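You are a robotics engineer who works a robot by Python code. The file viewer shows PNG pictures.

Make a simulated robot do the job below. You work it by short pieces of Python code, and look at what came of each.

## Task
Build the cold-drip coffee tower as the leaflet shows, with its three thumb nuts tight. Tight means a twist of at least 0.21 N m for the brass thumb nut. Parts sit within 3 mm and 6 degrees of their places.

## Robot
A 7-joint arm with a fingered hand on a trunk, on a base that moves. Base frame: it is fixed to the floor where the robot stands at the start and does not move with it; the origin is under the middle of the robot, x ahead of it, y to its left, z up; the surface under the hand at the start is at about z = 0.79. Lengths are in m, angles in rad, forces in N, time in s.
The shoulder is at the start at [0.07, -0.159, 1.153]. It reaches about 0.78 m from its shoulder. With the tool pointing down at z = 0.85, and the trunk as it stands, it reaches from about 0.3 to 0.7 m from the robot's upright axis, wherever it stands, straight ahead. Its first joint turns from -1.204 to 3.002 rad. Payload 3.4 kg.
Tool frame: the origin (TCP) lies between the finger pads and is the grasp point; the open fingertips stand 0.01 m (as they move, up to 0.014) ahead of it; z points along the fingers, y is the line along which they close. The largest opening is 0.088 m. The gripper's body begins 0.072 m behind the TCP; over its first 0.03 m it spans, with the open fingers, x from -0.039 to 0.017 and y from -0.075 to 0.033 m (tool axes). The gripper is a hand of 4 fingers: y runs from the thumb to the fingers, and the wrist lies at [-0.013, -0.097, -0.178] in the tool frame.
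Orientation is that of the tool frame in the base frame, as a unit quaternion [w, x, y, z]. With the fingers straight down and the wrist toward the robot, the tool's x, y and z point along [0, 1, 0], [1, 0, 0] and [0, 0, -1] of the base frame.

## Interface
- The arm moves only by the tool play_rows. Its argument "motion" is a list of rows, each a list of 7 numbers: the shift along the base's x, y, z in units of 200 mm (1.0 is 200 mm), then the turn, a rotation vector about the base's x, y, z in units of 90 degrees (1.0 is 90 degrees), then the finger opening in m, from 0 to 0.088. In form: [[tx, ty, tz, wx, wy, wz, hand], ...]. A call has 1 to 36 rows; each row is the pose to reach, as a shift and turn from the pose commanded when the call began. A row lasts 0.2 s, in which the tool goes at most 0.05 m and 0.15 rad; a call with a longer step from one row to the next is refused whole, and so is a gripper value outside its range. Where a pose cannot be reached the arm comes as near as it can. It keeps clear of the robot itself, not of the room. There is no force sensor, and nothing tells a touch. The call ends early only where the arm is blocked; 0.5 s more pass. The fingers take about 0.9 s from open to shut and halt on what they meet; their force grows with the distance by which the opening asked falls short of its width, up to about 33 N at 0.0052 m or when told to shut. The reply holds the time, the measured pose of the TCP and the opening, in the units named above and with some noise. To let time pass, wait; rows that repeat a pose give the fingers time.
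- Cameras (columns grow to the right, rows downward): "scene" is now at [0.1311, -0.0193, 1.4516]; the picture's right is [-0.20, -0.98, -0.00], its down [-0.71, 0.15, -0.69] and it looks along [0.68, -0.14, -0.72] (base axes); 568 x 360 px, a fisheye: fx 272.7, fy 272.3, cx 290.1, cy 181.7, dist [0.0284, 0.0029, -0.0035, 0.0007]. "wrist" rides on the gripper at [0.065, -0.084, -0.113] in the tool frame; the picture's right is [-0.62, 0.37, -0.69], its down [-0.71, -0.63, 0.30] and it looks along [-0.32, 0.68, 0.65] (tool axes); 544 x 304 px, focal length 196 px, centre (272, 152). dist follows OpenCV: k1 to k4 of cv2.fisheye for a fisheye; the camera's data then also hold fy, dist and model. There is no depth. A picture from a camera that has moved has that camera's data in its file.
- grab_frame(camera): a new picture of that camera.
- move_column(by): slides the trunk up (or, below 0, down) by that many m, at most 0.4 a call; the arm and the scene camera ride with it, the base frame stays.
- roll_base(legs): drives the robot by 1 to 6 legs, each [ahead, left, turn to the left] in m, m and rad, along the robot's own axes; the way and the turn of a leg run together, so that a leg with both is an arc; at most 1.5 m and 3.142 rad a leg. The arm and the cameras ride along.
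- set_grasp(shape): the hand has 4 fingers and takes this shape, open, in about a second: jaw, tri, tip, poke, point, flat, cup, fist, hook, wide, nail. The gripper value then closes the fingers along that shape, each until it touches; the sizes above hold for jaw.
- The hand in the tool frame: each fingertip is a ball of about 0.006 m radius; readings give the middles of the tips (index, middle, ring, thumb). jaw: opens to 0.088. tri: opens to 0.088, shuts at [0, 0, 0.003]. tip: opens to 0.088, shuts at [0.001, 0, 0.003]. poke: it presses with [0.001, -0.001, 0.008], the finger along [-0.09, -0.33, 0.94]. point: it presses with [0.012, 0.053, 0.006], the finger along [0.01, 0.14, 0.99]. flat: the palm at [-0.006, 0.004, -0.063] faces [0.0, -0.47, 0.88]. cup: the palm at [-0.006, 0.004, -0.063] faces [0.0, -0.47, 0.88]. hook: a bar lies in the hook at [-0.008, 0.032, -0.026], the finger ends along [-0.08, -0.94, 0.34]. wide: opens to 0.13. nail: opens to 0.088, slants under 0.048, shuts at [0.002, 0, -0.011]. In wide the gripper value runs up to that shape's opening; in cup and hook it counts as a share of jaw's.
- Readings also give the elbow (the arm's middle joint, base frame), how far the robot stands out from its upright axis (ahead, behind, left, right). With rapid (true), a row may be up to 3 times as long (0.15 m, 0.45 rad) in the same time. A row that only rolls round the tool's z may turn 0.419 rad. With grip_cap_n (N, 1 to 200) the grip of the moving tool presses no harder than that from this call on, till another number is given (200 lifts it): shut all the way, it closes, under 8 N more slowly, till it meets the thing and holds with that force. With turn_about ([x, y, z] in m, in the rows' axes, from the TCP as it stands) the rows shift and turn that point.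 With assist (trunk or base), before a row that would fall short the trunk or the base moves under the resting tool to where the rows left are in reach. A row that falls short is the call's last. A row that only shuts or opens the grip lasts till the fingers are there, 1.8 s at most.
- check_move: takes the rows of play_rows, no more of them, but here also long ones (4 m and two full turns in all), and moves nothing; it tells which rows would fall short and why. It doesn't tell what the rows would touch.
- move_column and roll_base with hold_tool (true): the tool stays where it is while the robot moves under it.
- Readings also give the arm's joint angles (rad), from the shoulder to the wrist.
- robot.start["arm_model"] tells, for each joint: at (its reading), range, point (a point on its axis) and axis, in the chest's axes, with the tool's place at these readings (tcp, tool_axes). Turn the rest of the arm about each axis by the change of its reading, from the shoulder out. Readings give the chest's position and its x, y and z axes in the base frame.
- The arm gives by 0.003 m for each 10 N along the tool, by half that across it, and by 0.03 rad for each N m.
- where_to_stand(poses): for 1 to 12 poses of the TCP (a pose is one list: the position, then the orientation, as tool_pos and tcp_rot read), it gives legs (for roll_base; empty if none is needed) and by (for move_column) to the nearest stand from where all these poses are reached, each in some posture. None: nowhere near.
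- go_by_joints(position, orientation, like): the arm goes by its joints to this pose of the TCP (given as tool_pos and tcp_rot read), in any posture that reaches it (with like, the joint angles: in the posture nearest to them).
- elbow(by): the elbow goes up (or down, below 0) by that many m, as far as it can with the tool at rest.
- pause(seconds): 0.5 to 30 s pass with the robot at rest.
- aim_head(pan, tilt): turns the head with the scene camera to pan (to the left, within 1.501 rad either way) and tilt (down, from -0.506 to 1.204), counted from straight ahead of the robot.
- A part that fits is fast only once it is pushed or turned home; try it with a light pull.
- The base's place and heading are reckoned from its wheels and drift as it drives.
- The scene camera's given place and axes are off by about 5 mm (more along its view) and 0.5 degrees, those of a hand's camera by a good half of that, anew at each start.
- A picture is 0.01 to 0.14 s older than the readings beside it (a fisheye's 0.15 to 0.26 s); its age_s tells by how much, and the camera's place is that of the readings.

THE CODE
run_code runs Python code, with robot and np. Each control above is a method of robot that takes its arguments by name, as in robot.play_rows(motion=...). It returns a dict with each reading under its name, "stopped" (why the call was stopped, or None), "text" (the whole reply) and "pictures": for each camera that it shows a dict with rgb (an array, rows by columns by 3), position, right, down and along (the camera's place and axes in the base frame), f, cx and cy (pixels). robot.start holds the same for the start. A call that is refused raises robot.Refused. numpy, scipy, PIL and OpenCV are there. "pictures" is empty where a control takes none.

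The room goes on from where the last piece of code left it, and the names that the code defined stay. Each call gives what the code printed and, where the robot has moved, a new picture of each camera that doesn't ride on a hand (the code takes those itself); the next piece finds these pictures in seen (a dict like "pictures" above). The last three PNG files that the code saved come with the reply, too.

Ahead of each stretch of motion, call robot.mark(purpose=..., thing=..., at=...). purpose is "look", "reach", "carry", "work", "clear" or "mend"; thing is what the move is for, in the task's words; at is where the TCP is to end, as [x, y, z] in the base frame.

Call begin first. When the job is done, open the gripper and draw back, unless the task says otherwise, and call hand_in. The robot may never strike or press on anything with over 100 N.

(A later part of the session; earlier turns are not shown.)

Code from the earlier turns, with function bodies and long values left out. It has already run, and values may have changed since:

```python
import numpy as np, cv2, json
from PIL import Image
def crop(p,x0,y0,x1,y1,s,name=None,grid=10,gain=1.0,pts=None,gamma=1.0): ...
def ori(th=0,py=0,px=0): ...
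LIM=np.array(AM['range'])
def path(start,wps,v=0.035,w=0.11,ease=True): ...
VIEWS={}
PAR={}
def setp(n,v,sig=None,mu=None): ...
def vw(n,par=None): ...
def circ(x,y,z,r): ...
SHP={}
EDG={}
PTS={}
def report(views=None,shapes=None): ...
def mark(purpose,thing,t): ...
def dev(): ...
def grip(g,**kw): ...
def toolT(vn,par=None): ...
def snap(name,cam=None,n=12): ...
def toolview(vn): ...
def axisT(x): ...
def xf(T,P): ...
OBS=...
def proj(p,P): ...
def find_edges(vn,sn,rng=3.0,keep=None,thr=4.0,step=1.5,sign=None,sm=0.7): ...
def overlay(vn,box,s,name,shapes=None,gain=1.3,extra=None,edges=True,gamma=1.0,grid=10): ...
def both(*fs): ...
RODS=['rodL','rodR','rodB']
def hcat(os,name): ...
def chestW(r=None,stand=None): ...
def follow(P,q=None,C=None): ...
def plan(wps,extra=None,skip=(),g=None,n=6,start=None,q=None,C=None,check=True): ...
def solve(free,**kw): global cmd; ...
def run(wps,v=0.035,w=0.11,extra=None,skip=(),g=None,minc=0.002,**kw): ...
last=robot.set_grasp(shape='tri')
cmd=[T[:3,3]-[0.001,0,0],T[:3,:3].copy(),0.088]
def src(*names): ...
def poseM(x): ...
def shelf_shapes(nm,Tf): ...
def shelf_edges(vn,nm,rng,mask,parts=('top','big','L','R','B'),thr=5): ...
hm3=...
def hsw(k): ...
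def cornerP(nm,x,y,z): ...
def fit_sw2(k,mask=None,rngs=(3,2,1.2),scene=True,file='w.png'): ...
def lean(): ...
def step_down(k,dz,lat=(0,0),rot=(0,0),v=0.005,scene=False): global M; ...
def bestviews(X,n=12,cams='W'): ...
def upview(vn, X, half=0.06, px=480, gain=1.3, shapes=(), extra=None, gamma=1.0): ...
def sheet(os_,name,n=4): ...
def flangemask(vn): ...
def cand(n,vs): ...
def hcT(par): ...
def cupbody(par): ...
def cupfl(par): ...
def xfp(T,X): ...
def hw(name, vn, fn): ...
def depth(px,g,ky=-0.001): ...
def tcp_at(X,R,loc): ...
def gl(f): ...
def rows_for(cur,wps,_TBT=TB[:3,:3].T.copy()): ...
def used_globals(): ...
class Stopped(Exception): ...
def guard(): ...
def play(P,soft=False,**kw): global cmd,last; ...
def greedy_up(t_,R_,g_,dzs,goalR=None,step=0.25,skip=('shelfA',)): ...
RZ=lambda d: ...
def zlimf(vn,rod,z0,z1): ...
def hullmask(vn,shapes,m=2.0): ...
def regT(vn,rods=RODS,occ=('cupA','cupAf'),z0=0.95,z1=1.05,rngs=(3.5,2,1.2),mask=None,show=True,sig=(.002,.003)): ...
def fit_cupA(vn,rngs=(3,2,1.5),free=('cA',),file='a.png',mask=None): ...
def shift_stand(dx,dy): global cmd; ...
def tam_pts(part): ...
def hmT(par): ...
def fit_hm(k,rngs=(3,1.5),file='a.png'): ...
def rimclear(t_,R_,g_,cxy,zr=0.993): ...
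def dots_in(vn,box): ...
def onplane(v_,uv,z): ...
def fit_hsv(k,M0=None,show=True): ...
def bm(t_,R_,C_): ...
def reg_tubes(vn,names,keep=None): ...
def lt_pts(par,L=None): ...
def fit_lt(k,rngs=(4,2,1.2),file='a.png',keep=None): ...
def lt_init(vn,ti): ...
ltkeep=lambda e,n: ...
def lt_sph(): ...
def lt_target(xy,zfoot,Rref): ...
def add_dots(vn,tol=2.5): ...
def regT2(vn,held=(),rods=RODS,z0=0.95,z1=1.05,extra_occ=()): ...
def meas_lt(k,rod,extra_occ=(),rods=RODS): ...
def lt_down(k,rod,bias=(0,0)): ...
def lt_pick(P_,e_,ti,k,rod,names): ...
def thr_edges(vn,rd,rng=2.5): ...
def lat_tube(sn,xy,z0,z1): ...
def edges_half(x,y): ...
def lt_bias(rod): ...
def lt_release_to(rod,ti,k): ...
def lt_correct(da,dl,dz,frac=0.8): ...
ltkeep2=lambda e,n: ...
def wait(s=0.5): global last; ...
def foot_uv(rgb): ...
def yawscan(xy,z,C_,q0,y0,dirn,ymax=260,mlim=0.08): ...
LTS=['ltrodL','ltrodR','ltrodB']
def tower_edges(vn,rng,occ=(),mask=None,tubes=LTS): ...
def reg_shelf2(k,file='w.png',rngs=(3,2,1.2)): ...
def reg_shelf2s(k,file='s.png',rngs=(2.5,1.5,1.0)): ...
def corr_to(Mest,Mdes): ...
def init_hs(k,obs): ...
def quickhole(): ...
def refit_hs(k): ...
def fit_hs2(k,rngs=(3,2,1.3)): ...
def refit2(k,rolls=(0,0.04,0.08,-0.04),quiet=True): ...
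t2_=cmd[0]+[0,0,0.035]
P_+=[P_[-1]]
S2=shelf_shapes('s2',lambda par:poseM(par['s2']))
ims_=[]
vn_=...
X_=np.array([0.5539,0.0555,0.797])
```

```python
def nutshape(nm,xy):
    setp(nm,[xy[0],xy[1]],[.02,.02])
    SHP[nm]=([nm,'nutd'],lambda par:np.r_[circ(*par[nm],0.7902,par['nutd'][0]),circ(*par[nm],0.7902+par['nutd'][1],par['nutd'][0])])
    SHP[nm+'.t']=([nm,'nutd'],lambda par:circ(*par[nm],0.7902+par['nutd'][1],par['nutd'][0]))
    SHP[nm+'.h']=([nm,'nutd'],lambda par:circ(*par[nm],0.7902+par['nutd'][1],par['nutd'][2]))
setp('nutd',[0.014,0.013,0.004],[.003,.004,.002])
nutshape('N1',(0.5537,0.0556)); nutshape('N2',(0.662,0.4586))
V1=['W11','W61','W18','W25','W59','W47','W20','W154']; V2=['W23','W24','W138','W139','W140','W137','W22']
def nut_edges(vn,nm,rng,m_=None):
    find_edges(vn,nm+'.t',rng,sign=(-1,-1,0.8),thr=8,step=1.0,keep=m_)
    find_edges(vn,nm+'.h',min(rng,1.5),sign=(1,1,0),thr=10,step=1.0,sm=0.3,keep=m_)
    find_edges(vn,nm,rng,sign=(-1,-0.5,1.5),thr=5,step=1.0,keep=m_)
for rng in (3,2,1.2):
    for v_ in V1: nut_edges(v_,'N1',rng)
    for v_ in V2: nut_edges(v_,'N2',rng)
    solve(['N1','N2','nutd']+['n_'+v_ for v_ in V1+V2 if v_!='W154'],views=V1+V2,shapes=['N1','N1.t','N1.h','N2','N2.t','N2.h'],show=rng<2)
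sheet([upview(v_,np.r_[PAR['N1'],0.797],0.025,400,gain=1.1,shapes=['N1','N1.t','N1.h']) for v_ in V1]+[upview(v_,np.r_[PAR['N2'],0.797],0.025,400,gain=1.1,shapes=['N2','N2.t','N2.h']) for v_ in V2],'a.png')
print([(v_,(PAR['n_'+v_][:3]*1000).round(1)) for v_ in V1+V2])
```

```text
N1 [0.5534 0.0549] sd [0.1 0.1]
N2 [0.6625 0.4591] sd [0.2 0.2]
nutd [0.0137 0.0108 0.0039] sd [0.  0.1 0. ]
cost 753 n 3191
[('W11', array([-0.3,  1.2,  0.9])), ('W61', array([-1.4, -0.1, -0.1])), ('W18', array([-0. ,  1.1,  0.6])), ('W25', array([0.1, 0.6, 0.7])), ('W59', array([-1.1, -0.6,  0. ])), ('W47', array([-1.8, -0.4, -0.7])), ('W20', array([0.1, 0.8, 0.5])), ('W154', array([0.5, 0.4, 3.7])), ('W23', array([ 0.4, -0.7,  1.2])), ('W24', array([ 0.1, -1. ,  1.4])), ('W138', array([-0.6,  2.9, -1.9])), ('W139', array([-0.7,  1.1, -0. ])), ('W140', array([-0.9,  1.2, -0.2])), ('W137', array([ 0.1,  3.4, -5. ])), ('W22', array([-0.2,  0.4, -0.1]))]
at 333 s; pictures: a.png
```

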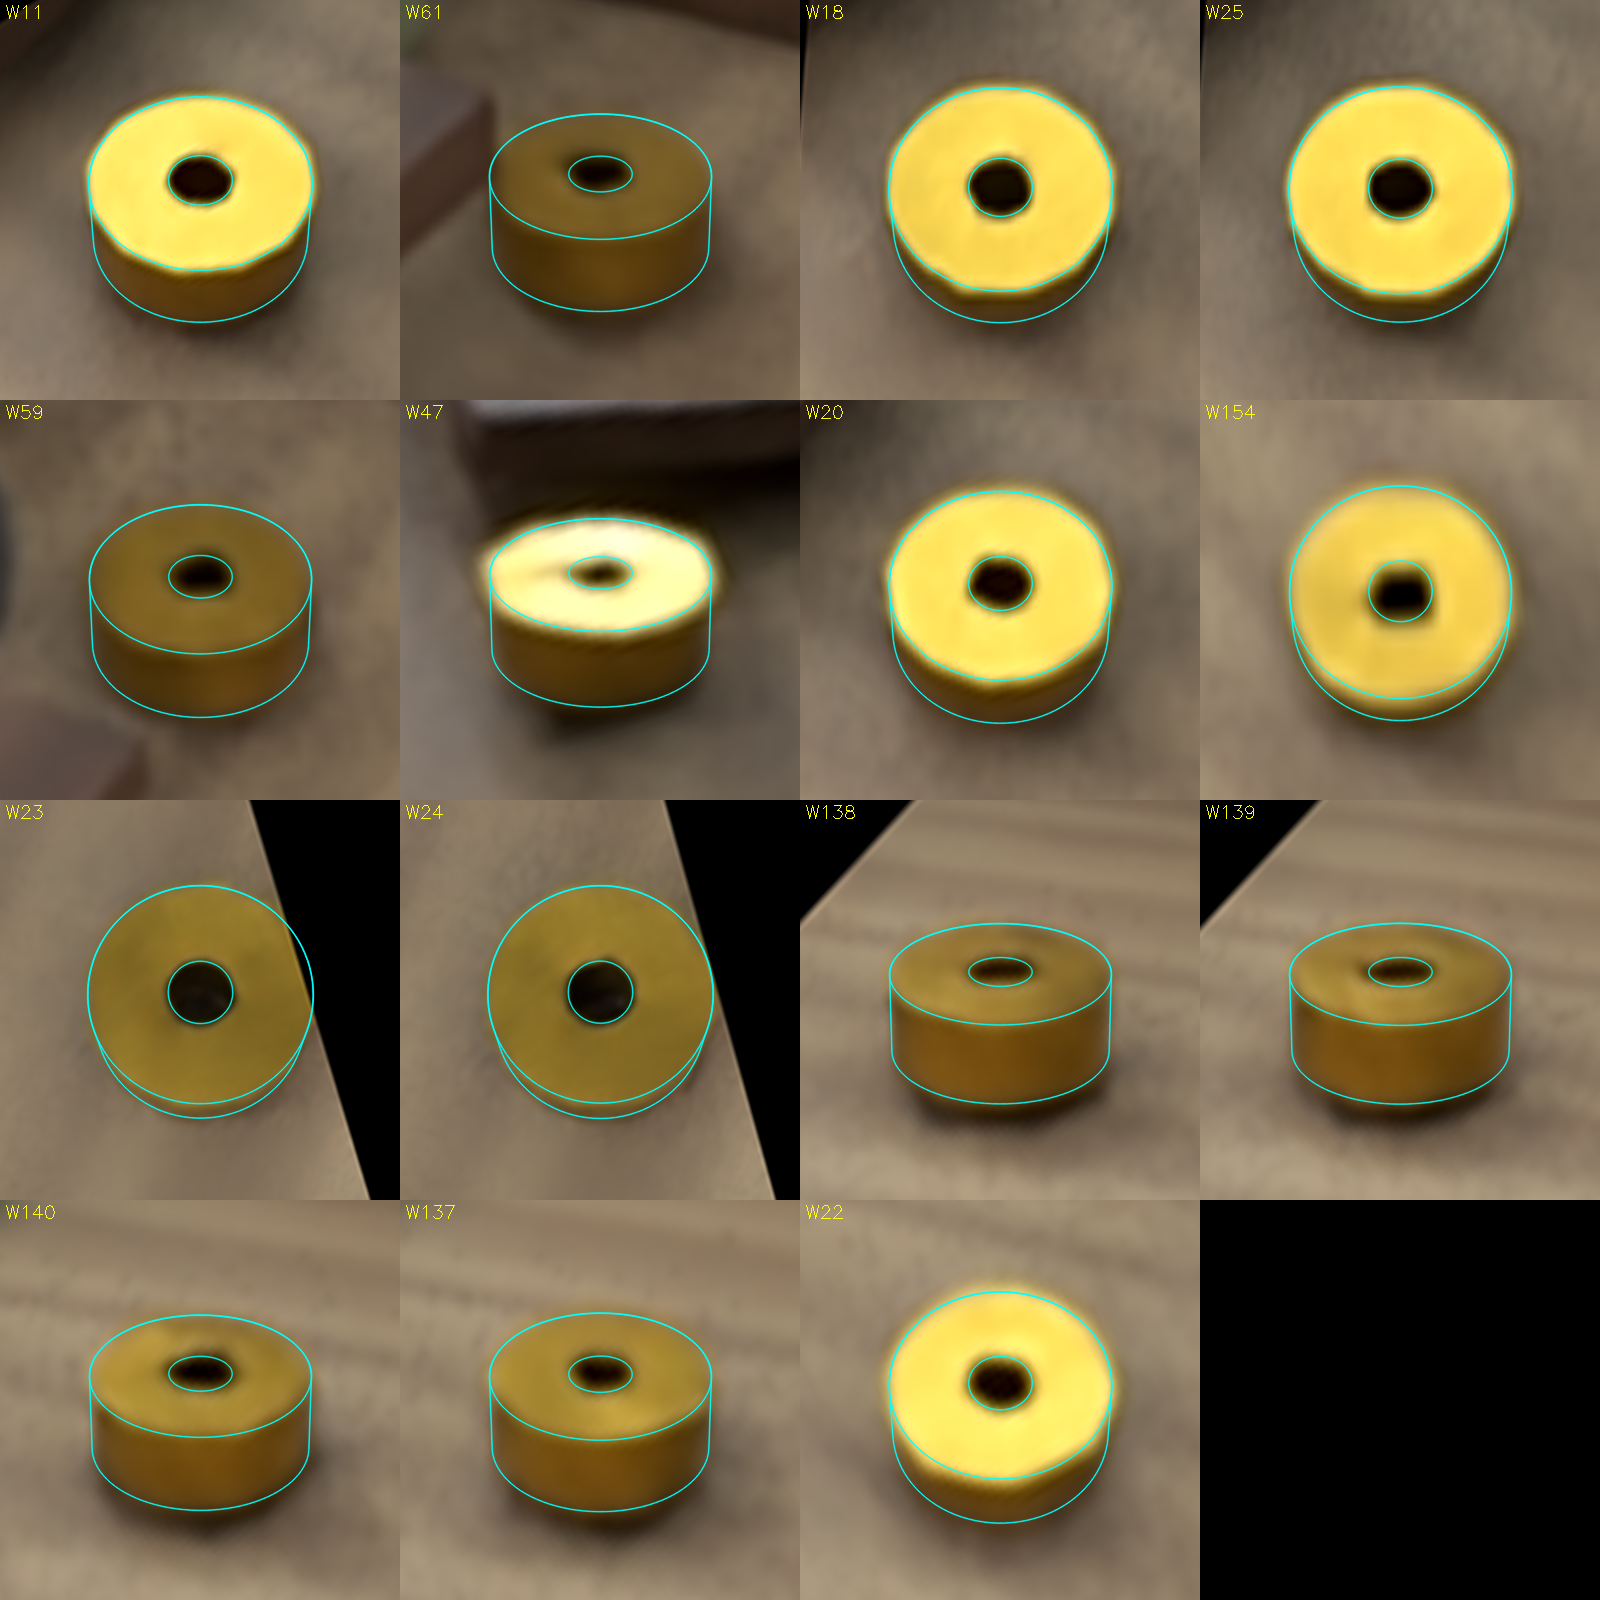

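```python
def nutshape(nm,xy):
    setp(nm,[xy[0],xy[1]],[.02,.02])
    SHP[nm]=([nm,'nutd'],lambda par:np.r_[circ(*par[nm],0.7902+par['nutd'][3],par['nutd'][0]),circ(*par[nm],0.7902+par['nutd'][1],par['nutd'][0])])
    SHP[nm+'.t']=([nm,'nutd'],lambda par:circ(*par[nm],0.7902+par['nutd'][1],par['nutd'][0]))
    SHP[nm+'.h']=([nm,'nutd'],lambda par:circ(*par[nm],0.7902+par['nutd'][1],par['nutd'][2]))
setp('nutd',[0.0137,0.012,0.0039,0.001],[.003,.004,.002,.004])
nutshape('N1',PAR['N1']); nutshape('N2',PAR['N2'])
for v_ in V1+V2:
    if v_!='W154': setp('n_'+v_,PAR['n_'+v_],[.001]*3+[.002]*3,mu=[0]*6)
for rng in (2,1.5,1.2):
    for v_ in V1: nut_edges(v_,'N1',rng)
    for v_ in V2: nut_edges(v_,'N2',rng)
    solve(['N1','N2','nutd']+['n_'+v_ for v_ in V1+V2 if v_!='W154'],views=V1+V2,shapes=['N1','N1.t','N1.h','N2','N2.t','N2.h'],show=rng<1.3)
sheet([upview(v_,np.r_[PAR[n_],0.795],0.022,480,gain=1.6,gamma=0.7) for v_,n_ in (('W47','N1'),('W60','N1'),('W138','N2'),('W139','N2'))]+[upview(v_,np.r_[PAR[n_],0.795],0.022,480,gain=1.6,gamma=0.7,shapes=[n_]) for v_,n_ in (('W47','N1'),('W60','N1'),('W138','N2'),('W139','N2'))],'a.png')
print([(v_,(PAR['n_'+v_][:3]*1000).round(1)) for v_ in V1+V2])
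l_=Image.open('l1.png'); print(l_.size)
```

```text
N1 [0.5524 0.0541] sd [0.1 0.1]
N2 [0.6621 0.4592] sd [0.6 0.4]
nutd [0.0135 0.0142 0.0039 0.0039] sd [0.  0.5 0.  0.5]
cost 524 n 3212
[('W11', array([-0.5,  0.1,  1.8])), ('W61', array([ 0.7,  0.4, -0.9])), ('W18', array([-0.9,  1. ,  1.5])), ('W25', array([-0.4,  0.5,  1.5])), ('W59', array([ 0.7, -0.2, -1. ])), ('W47', array([-0.7, -0.5,  0.7])), ('W20', array([-0. ,  0.2,  1.4])), ('W154', array([0.5, 0.4, 3.7])), ('W23', array([ 1.2, -0.4,  1.1])), ('W24', array([ 0.6, -0.4,  1.8])), ('W138', array([ 0.5, -0.3, -0.6])), ('W139', array([ 0.9,  0.2, -1.4])), ('W140', array([ 0.3,  0.2, -1.2])), ('W137', array([ 0.2, -0. , -1.9])), ('W22', array([ 0. , -0.6,  0.1]))]
(1870, 1348)
at 333 s; pictures: a.png
```

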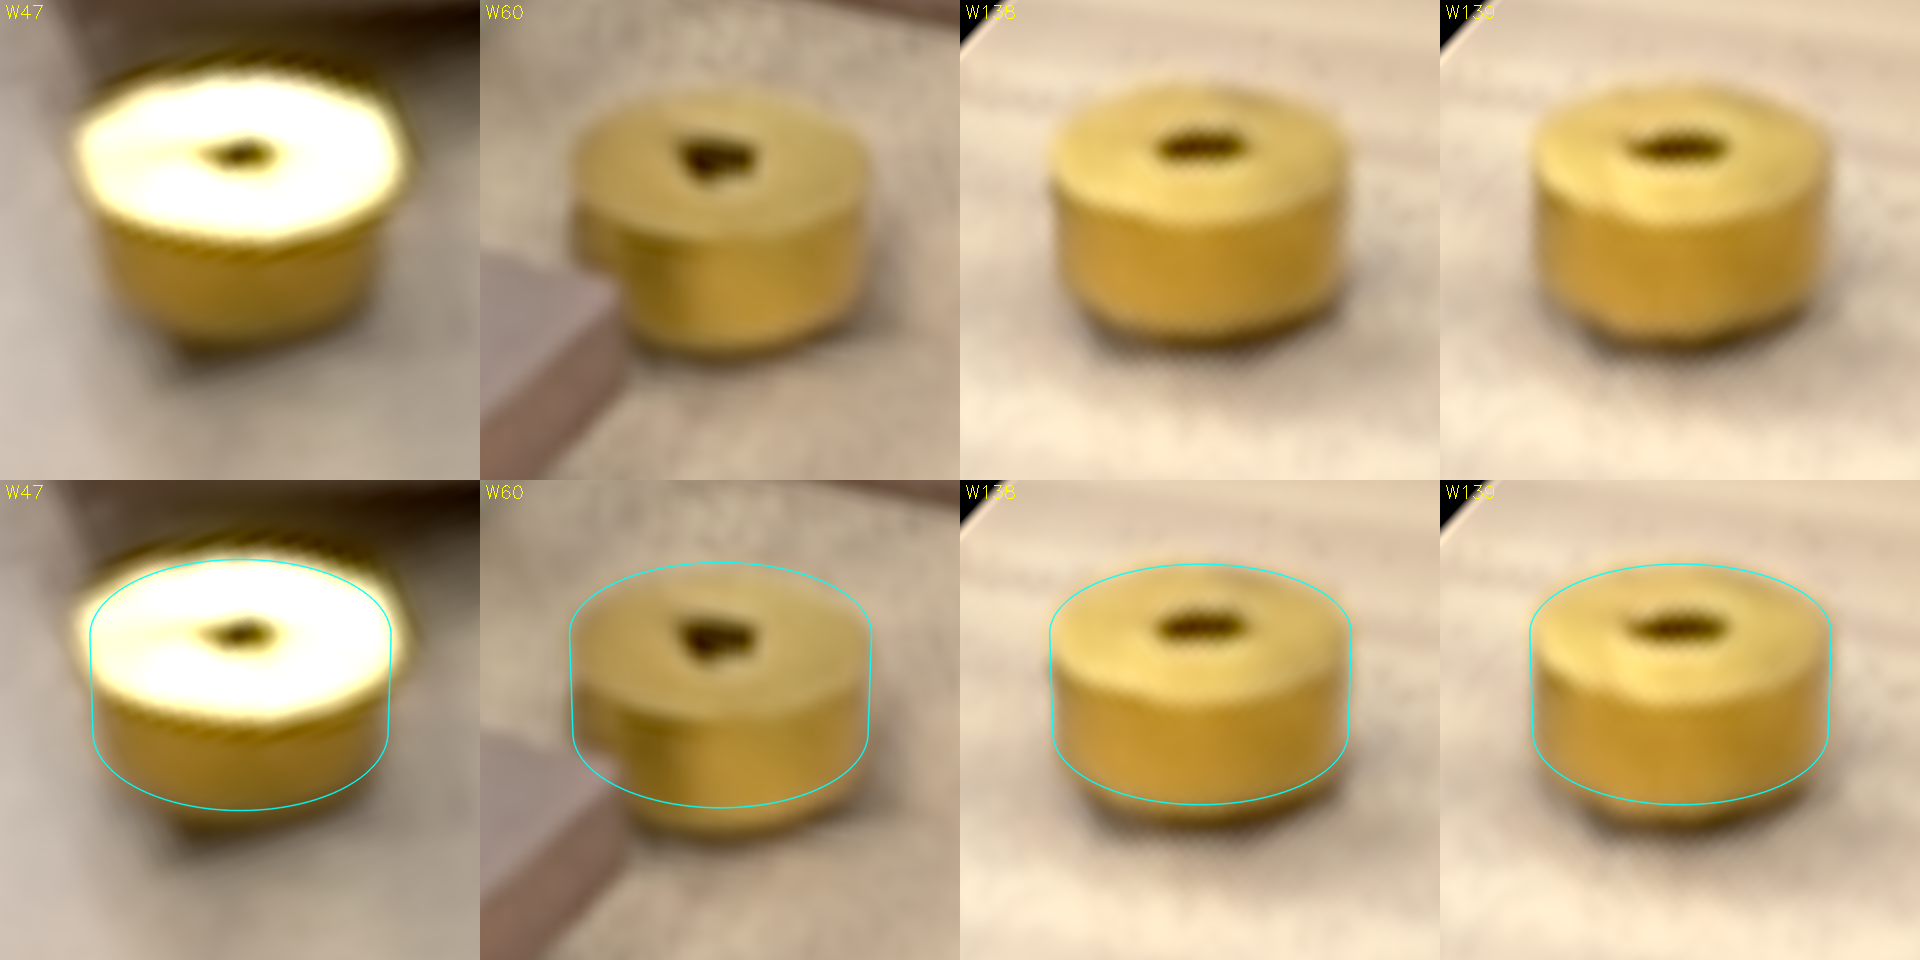

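View /workdir/runs/start0/l1.png

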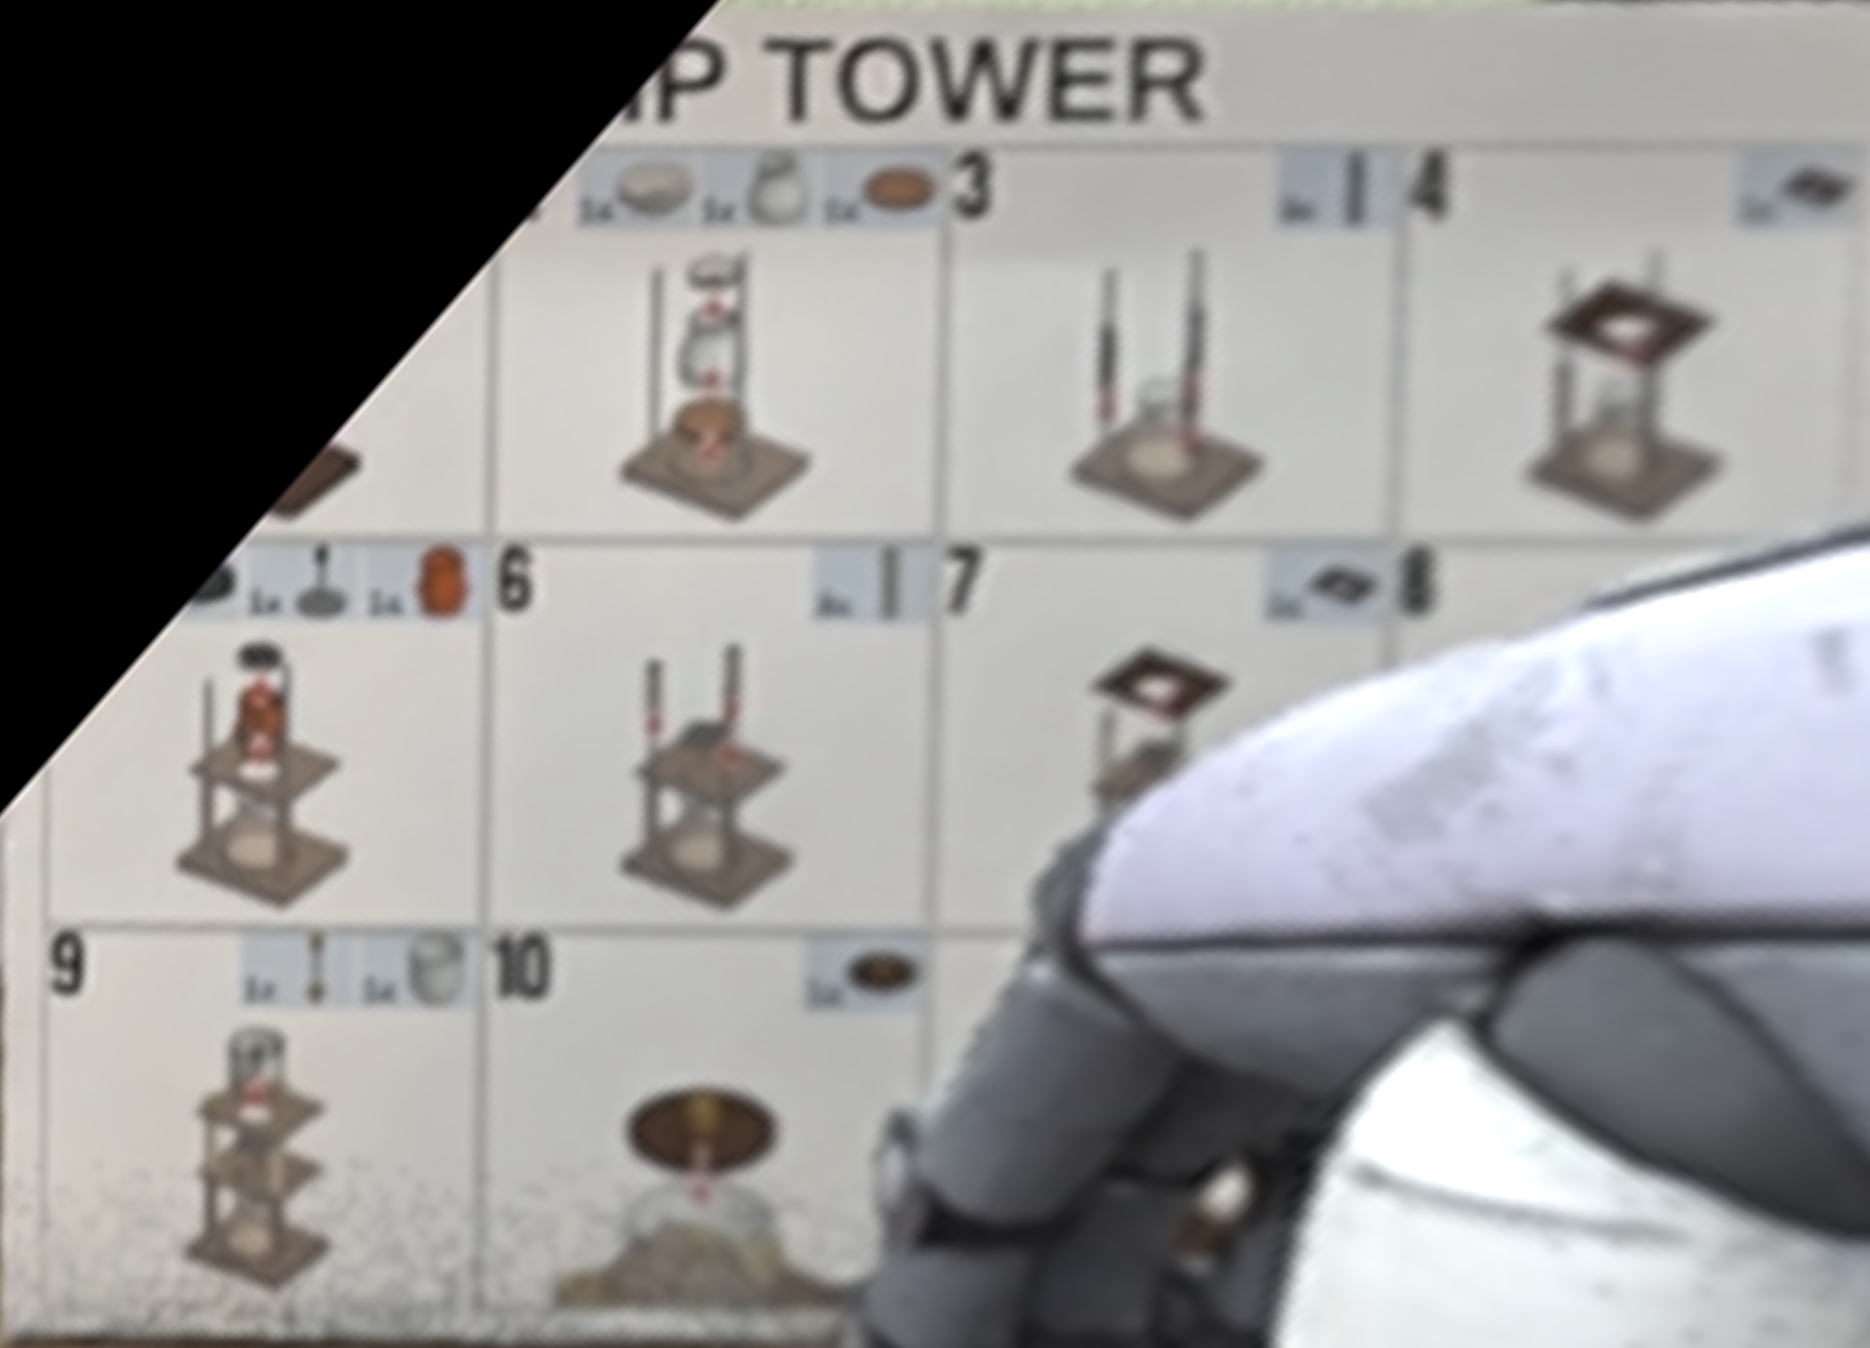

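```python
print(last['text']); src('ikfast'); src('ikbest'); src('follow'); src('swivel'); print(LIM)
C_=chestW(); q_=np.array(last['joint angles'])
for rd in RODS:
    xy=PAR[rd][:2]; q0_=follow(path(cmd,[(np.r_[xy,1.07],ori(0),0.04)],0.01,0.05),None,C_)[-1]
    a_=yawscan(xy,1.07,C_,q0_,0,1); b_=yawscan(xy,1.07,C_,q0_,0,-1)
    print(rd,a_[-1][0],a_[-1][1].round(2),b_[-1][0],b_[-1][1].round(2))
```

```text
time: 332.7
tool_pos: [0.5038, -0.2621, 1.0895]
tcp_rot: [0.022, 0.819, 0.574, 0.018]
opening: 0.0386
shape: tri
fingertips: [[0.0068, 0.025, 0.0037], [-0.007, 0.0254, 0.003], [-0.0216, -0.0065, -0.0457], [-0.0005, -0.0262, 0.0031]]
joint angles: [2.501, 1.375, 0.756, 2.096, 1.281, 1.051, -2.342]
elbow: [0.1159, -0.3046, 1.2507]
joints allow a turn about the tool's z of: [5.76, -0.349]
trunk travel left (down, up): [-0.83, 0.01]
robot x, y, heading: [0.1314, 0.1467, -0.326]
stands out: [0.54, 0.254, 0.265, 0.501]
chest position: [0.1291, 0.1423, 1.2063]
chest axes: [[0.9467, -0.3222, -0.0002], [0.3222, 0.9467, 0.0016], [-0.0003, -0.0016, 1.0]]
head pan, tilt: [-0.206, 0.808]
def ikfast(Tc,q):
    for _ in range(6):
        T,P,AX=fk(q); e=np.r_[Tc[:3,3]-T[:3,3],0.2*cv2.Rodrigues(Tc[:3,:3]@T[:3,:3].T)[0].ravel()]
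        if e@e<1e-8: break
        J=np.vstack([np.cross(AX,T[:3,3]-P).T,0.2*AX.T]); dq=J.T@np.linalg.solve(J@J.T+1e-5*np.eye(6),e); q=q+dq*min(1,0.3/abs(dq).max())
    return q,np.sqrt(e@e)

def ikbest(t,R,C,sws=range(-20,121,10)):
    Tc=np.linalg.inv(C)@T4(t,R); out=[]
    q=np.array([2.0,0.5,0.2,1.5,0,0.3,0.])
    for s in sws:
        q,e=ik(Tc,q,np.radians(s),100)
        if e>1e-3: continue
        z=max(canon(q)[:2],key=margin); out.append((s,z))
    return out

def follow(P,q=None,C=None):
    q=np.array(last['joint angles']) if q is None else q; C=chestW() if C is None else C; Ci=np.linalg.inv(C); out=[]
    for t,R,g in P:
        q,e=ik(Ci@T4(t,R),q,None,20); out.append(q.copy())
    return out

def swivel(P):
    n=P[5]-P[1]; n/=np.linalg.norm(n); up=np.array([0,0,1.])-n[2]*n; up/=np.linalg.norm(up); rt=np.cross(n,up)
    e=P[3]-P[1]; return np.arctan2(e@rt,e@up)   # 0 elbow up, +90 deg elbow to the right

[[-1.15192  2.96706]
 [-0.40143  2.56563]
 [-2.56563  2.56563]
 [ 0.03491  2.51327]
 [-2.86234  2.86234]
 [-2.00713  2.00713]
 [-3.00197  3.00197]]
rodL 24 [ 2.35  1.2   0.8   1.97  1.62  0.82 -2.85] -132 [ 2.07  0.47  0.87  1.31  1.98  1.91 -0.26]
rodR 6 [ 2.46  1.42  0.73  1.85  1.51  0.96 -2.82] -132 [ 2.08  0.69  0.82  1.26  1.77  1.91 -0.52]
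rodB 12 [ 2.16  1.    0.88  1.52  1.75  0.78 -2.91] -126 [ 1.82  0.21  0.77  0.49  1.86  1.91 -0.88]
at 333 s; pictures: none, as the robot has not moved
```

```python
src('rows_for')
def chk_full(wps):
    r=robot.check_move(motion=rows_for(cmd,wps)); return r['text']
for rd in RODS:
    xy=PAR[rd][:2]
    wps=[(np.r_[xy,1.07],ori(y_),0.04) for y_ in range(0,-361,-15)]
    try: print(rd,chk_full(wps)[:700])
    except Exception as e: print(rd,e)
```

```text
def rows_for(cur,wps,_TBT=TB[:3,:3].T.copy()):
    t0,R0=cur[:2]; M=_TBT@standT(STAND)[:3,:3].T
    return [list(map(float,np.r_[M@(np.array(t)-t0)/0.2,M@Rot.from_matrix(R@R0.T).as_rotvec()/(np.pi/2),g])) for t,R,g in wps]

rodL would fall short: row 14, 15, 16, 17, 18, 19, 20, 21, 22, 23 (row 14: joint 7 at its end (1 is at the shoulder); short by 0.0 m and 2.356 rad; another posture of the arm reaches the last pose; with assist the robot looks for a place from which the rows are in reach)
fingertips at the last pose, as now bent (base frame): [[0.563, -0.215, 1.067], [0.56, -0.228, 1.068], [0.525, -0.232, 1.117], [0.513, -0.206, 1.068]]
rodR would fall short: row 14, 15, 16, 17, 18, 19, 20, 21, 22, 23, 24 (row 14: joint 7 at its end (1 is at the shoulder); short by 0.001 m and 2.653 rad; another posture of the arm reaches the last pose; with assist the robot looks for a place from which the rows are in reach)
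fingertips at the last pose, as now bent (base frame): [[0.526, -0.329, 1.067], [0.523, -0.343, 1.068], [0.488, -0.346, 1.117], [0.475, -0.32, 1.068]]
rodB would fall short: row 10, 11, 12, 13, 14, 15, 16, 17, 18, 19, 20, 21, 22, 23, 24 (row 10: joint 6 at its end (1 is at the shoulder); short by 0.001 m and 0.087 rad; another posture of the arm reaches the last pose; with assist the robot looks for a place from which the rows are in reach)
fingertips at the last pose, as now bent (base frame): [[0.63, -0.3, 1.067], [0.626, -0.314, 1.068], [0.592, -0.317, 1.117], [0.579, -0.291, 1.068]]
at 333 s; pictures: scene
```

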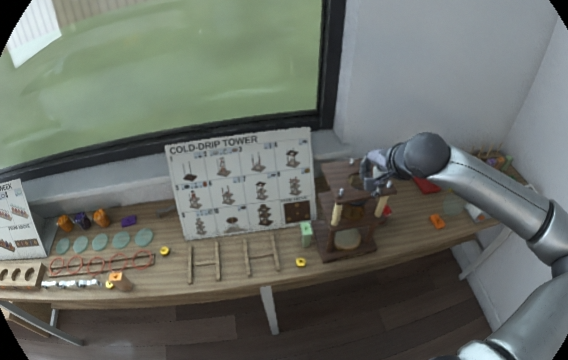

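```python
for k_ in ('nut1',): OBS.pop(k_,None)
N1_=np.array([0.5530,0.0548])
for yw in (0,15,25,35):
    R_=ori(yw); tg_=tcp_at(np.r_[N1_,0.7902+0.008],R_,[0,0.0005,0.003])
    wp_=[(np.array([0.545,-0.02,1.10]),ori(yw*0.3),0.042),(np.array([0.545,0.055,1.06]),ori(yw*0.7),0.042),(tg_+[0,0.004,0.12],R_,0.042),(tg_+[0,0,0.03],R_,0.042),(tg_,R_,0.042)]
    print(yw); plan(wp_,n=7)
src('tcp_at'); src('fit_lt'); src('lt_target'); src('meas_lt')
```

```text
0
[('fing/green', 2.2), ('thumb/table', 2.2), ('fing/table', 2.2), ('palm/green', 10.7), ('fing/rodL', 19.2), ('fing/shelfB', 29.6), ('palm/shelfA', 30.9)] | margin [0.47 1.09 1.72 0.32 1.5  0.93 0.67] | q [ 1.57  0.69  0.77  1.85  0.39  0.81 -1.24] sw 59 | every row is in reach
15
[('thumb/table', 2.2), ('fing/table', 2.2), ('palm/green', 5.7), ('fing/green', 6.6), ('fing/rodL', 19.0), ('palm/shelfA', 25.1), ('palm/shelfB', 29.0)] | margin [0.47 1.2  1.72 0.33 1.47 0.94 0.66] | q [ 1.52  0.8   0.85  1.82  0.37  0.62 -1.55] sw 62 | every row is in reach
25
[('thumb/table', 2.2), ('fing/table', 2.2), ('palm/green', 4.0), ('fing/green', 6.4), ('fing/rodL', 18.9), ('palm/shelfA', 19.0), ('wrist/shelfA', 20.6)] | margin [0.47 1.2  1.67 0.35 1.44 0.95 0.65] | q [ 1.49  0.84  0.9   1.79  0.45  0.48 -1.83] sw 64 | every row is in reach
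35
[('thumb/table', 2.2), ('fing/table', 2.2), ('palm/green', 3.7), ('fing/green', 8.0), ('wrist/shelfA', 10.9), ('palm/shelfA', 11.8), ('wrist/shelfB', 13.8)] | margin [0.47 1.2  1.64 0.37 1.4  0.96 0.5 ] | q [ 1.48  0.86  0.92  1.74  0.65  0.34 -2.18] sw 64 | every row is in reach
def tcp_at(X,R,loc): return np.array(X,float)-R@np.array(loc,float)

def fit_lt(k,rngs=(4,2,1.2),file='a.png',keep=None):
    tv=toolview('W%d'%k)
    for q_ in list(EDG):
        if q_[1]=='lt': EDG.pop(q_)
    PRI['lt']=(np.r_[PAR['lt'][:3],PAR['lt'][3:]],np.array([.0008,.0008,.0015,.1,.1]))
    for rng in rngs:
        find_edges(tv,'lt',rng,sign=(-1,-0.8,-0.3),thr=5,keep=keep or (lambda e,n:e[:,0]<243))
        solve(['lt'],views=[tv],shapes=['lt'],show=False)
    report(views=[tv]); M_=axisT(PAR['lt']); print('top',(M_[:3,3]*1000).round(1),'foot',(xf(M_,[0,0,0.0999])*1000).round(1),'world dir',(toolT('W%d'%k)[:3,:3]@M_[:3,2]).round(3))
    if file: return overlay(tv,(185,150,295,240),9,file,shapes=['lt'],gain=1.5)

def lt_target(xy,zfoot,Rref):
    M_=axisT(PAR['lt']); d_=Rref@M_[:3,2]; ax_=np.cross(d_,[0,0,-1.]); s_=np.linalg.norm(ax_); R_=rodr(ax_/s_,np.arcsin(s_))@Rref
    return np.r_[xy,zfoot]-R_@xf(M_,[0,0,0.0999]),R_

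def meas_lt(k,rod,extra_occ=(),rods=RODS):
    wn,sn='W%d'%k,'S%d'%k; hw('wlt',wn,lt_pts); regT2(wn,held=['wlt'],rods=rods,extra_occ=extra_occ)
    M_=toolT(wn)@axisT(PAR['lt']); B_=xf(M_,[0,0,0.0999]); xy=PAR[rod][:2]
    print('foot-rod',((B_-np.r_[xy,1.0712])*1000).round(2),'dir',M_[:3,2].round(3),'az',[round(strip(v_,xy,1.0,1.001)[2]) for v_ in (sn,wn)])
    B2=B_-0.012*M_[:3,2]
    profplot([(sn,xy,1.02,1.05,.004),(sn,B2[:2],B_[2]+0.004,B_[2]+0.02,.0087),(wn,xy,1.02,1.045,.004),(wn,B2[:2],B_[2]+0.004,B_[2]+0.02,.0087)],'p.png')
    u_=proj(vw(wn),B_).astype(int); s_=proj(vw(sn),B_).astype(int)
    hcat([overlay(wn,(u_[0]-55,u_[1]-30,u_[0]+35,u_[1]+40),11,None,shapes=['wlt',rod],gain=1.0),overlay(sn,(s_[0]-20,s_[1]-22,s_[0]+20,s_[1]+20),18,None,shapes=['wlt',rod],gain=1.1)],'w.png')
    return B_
at 333 s; pictures: scene
```

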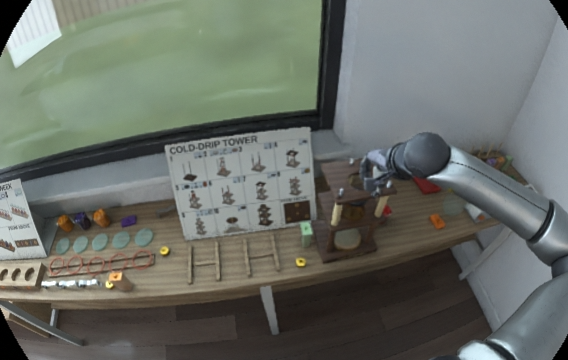

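```python
R_=ori(10); tg_=tcp_at(np.r_[N1_,0.7902+0.008],R_,[0,0.0005,0.003])
wp_=[(np.array([0.545,-0.02,1.10]),ori(2),0.041),(np.array([0.545,0.055,1.06]),ori(7),0.041),(tg_+[-0.004,0.005,0.12],R_,0.041),(tg_+[0,0,0.022],R_,0.041)]
mark('reach','first brass thumb nut',tg_)
run(wp_+[],v=0.035); 
wait(0.5); snap('W155')
def meas_nut(vn,nm,rngs=(4,2.5,1.3),file='w.png'):
    for q in list(EDG):
        if q[1].startswith(nm): EDG.pop(q)
    for rng in rngs:
        nut_edges(vn,nm,rng,hm3); solve([nm],views=[vn],shapes=[nm,nm+'.t',nm+'.h'],show=False)
    report(views=[vn]); T_=toolT(vn); print(nm,PAR[nm].round(4),'tool',T_[:3,3].round(4),'tool-cmd',((T_[:3,3]-VIEWS[vn]['cmd'][0])*1000).round(1))
    u=proj(vw(vn),np.r_[PAR[nm],0.8]).astype(int)
    if file: overlay(vn,(u[0]-60,u[1]-50,u[0]+80,u[1]+50),9,file,shapes=[nm,nm+'.t',nm+'.h'],gain=1.2)
PAR['nutd'][:]=[0.0136,0.0135,0.0039,0.002]
meas_nut('W155','N1')
```

```text
[('fing/green', 6.5), ('palm/green', 16.6), ('fing/rodL', 19.0), ('thumb/table', 24.2), ('fing/table', 24.2), ('palm/shelfA', 28.8)] | margin [0.47 1.19 1.73 0.32 1.49 0.93 0.67] | q [ 1.62  0.79  0.8   1.89  0.42  0.7  -1.48] sw 61 | 
t 335.7 pos [0.5525 0.0547 0.8241] err mm [0.  0.  0.9] mrad [-1.  3. -2.] open 0.0393 stopped None
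  actual [0.5522 0.0539 0.8236] dev mm [-0.3 -0.8  0.4] mrad [-0.1  3.  -1.3]
t 336.2
('W155', 'N1.t') 52 mean -0.36 mad 0.56; ('W155', 'N1.h') 4 mean 0.41 mad 0.59; ('W155', 'N1') 57 mean -0.05 mad 0.48; 
N1 [0.5505 0.0545] tool [0.5522 0.0543 0.8241] tool-cmd [-0.3 -0.4  0.9]
at 336 s; pictures: scene, w.png
```

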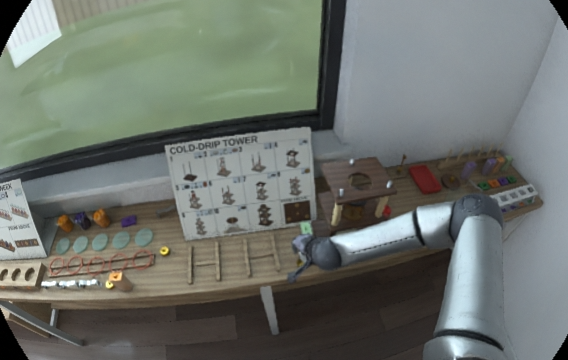

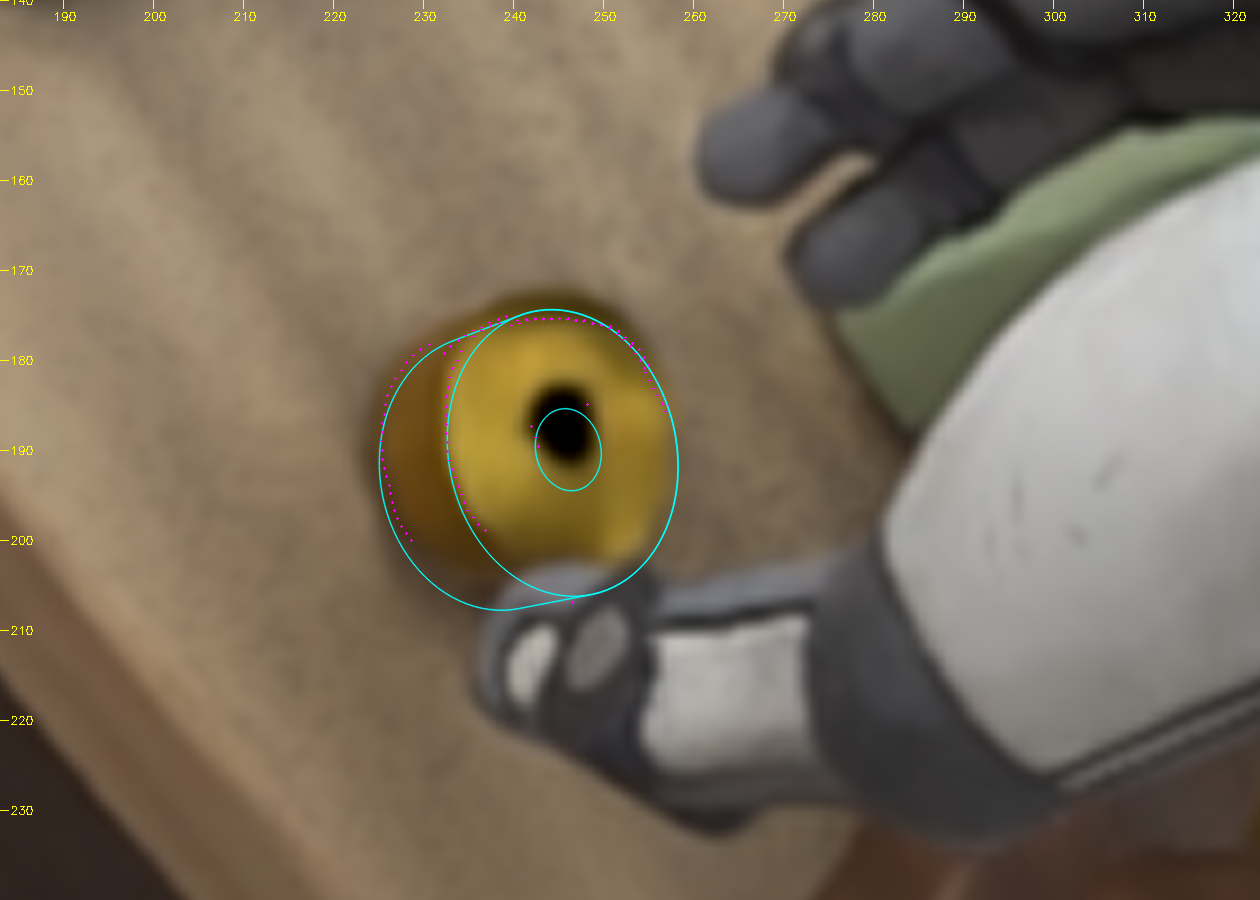

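```python
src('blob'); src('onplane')
def holepx(vn,u0,r=7,thr=0.45):
    im=VIEWS[vn]['rgb']; g_=im[...,0]*0.5+im[...,1]*0.5; u=np.array(u0,float)
    yy,xx=np.mgrid[:g_.shape[0],:g_.shape[1]]
    for _ in range(3):
        d_=np.hypot(xx-u[0],yy-u[1]); ring=np.median(g_[(d_>r)&(d_<r+2)]); lo=g_[d_<r].min(); 
        w_=np.clip((ring*0.8-g_)/(ring*0.8-lo),0,1)*(d_<r); u=np.array([(w_*xx).sum(),(w_*yy).sum()])/w_.sum()
    return u,np.sqrt(w_.sum()/np.pi)
u_,r_=holepx('W155',(245.3,187.2)); print(u_,r_)
for z_ in (0.802,0.8035,0.805): print(z_,onplane(vw('W155'),*u_,z_) if True else 0)
```

```text
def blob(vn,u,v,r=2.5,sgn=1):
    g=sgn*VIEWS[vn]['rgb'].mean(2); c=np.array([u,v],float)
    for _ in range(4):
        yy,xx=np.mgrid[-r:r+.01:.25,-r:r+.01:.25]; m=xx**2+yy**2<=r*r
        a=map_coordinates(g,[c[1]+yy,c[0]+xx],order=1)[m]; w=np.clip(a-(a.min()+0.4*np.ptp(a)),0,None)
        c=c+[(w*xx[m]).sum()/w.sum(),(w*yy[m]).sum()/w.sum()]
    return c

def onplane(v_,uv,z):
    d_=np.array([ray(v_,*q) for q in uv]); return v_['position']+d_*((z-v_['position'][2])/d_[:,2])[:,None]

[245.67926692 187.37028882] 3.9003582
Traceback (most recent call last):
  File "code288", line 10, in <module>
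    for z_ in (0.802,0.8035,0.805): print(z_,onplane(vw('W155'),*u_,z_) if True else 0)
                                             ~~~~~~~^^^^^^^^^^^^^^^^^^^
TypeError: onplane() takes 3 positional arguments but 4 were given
at 336 s; pictures: none, as the robot has not moved
```

```python
for z_ in (0.802,0.8035,0.805): print(z_,onplane(vw('W155'),[u_],z_).round(4))
print(toolT('W155')[:3,3], last['fingertips'])
```

```text
0.802 [[0.5529 0.0557 0.802 ]]
0.8035 [[0.5518 0.0562 0.8035]]
0.805 [[0.5508 0.0568 0.805 ]]
[0.55216988 0.05428631 0.82406091] [[0.0068, 0.0264, 0.0041], [-0.007, 0.0254, 0.003], [-0.0216, -0.0065, -0.0457], [-0.0005, -0.0262, 0.0031]]
at 336 s; pictures: none, as the robot has not moved
```

```python
t_=np.array([0.5522,0.0560,0.8007])
P_=path(cmd,[(t_,cmd[1],0.038)],0.012,0.05); play(P_); dev()
grip(0.0,grip_cap_n=9); print(last['fingertips']); snap('W156')
mark('carry','first brass thumb nut',np.r_[PAR['rodL'][:2],1.08])
P_=path(cmd,[(t_+[-0.002,0.002,0.025],cmd[1],0.0)],0.012,0.05); P_+=[P_[-1]]; play(P_); dev(); print(last['fingertips']); snap('W157')
hcat([crop(vw(v_),215,140,315,230,9,gain=1.4) for v_ in ('W156','W157')],'w.png')
```

```text
t 337.1 pos [0.5529 0.0557 0.8012] err mm [ 0.7 -0.3  0.5] mrad [-1.  3. -1.] open 0.038 stopped None
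  actual [0.5526 0.0555 0.8013] dev mm [ 0.4 -0.5  0.6] mrad [0.6 3.4 0.2]
t 338.5 pos [0.5527 0.0556 0.8015] err mm [ 0.5 -0.4  0.8] mrad [ 0.  0. -1.] open 0.0171 stopped None
[[0.0071, 0.0125, 0.0044], [-0.0076, 0.0131, 0.0035], [-0.0206, -0.0068, -0.0481], [-0.0011, -0.0197, 0.0025]]
t 340.0 pos [0.5503 0.0576 0.8263] err mm [ 0.1 -0.4  0.6] mrad [-1.  3. -1.] open 0.0159 stopped None
  actual [0.5507 0.0569 0.8261] dev mm [ 0.5 -1.1  0.4] mrad [-0.1  2.  -0.7]
[[0.0071, 0.0125, 0.0044], [-0.0076, 0.0131, 0.0035], [-0.0208, -0.0037, -0.0556], [-0.0003, -0.0193, 0.0028]]
at 340 s; pictures: scene, w.png
```

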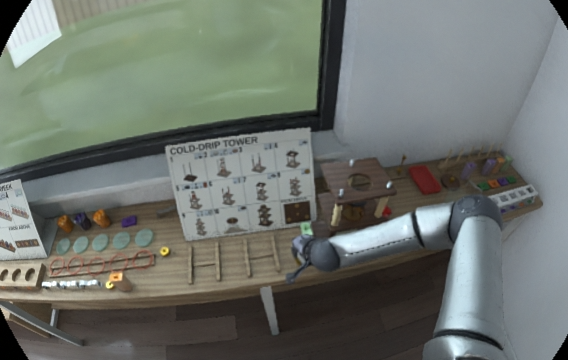

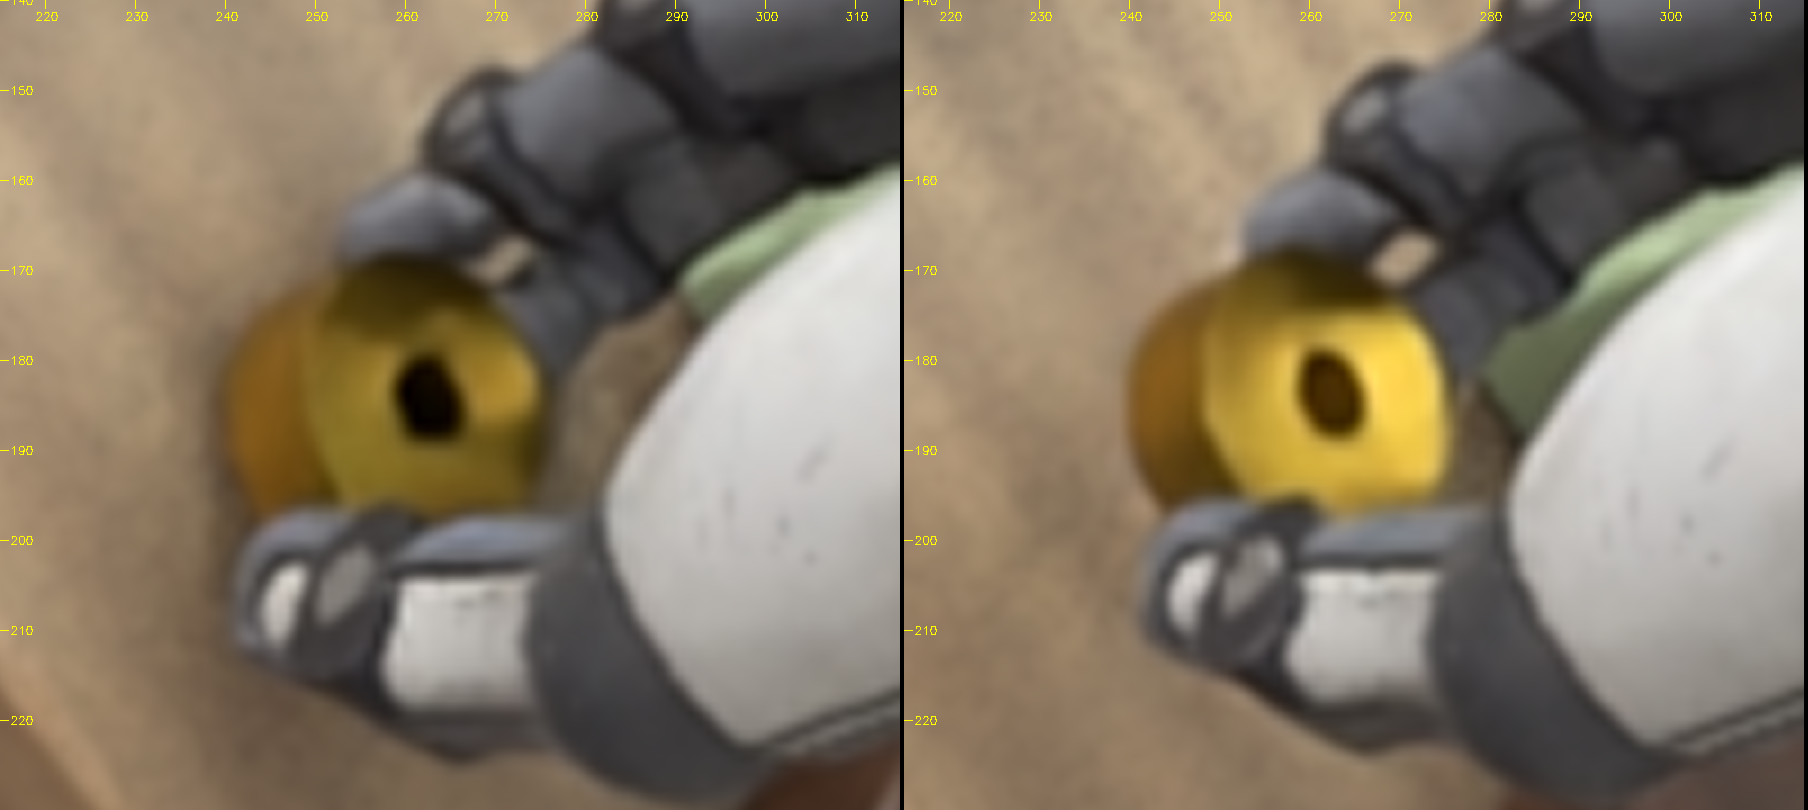

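```python
def tipcentre(r_=None):
    F=np.array((r_ or last)['fingertips'])[[0,1,3]]; A=2*(F[1:,:2]-F[0,:2]); b=(F[1:,:2]**2).sum(1)-(F[0,:2]**2).sum(); c=np.linalg.solve(A,b); return c,np.linalg.norm(F[0,:2]-c)
print(tipcentre())
tv_=toolview('W157'); u_,r_=holepx('W157',(262.5,183.5),r=7); print(u_,r_)
for z_ in (-0.001,-0.002,-0.003,-0.004): print(z_,(onplane(vw(tv_),[u_],z_)*1000).round(1))
NH=0.0125; NR=0.0135
setp('hn',[-0.0003,-0.002,-0.0025,0,0],[.001,.001,.002,.05,.05])
hn_all=lambda par:xf(axisT(par['hn']),np.r_[circ(0,0,0,NR),circ(0,0,NH,NR)])
SHP['hn']=(['hn'],hn_all); SHP['hn.t']=(['hn'],lambda par:xf(axisT(par['hn']),circ(0,0,0,NR))); SHP['hn.h']=(['hn'],lambda par:xf(axisT(par['hn']),circ(0,0,0,0.004)))
PAR['hn'][:3]=onplane(vw(tv_),[u_],-0.0025)[0]
overlay(tv_,(225,150,295,215),16,'w.png',shapes=['hn','hn.t','hn.h'],gain=1.3);
```

```text
(array([-0.00087066, -0.0024062 ]), np.float64(0.016903437178379208))
[262.30484979 183.75287087] 3.7625954
-0.001 [[ 1.3 -0.8 -1. ]]
-0.002 [[ 1.8 -1.5 -2. ]]
-0.003 [[ 2.4 -2.3 -3. ]]
-0.004 [[ 2.9 -3.1 -4. ]]
at 340 s; pictures: w.png
```

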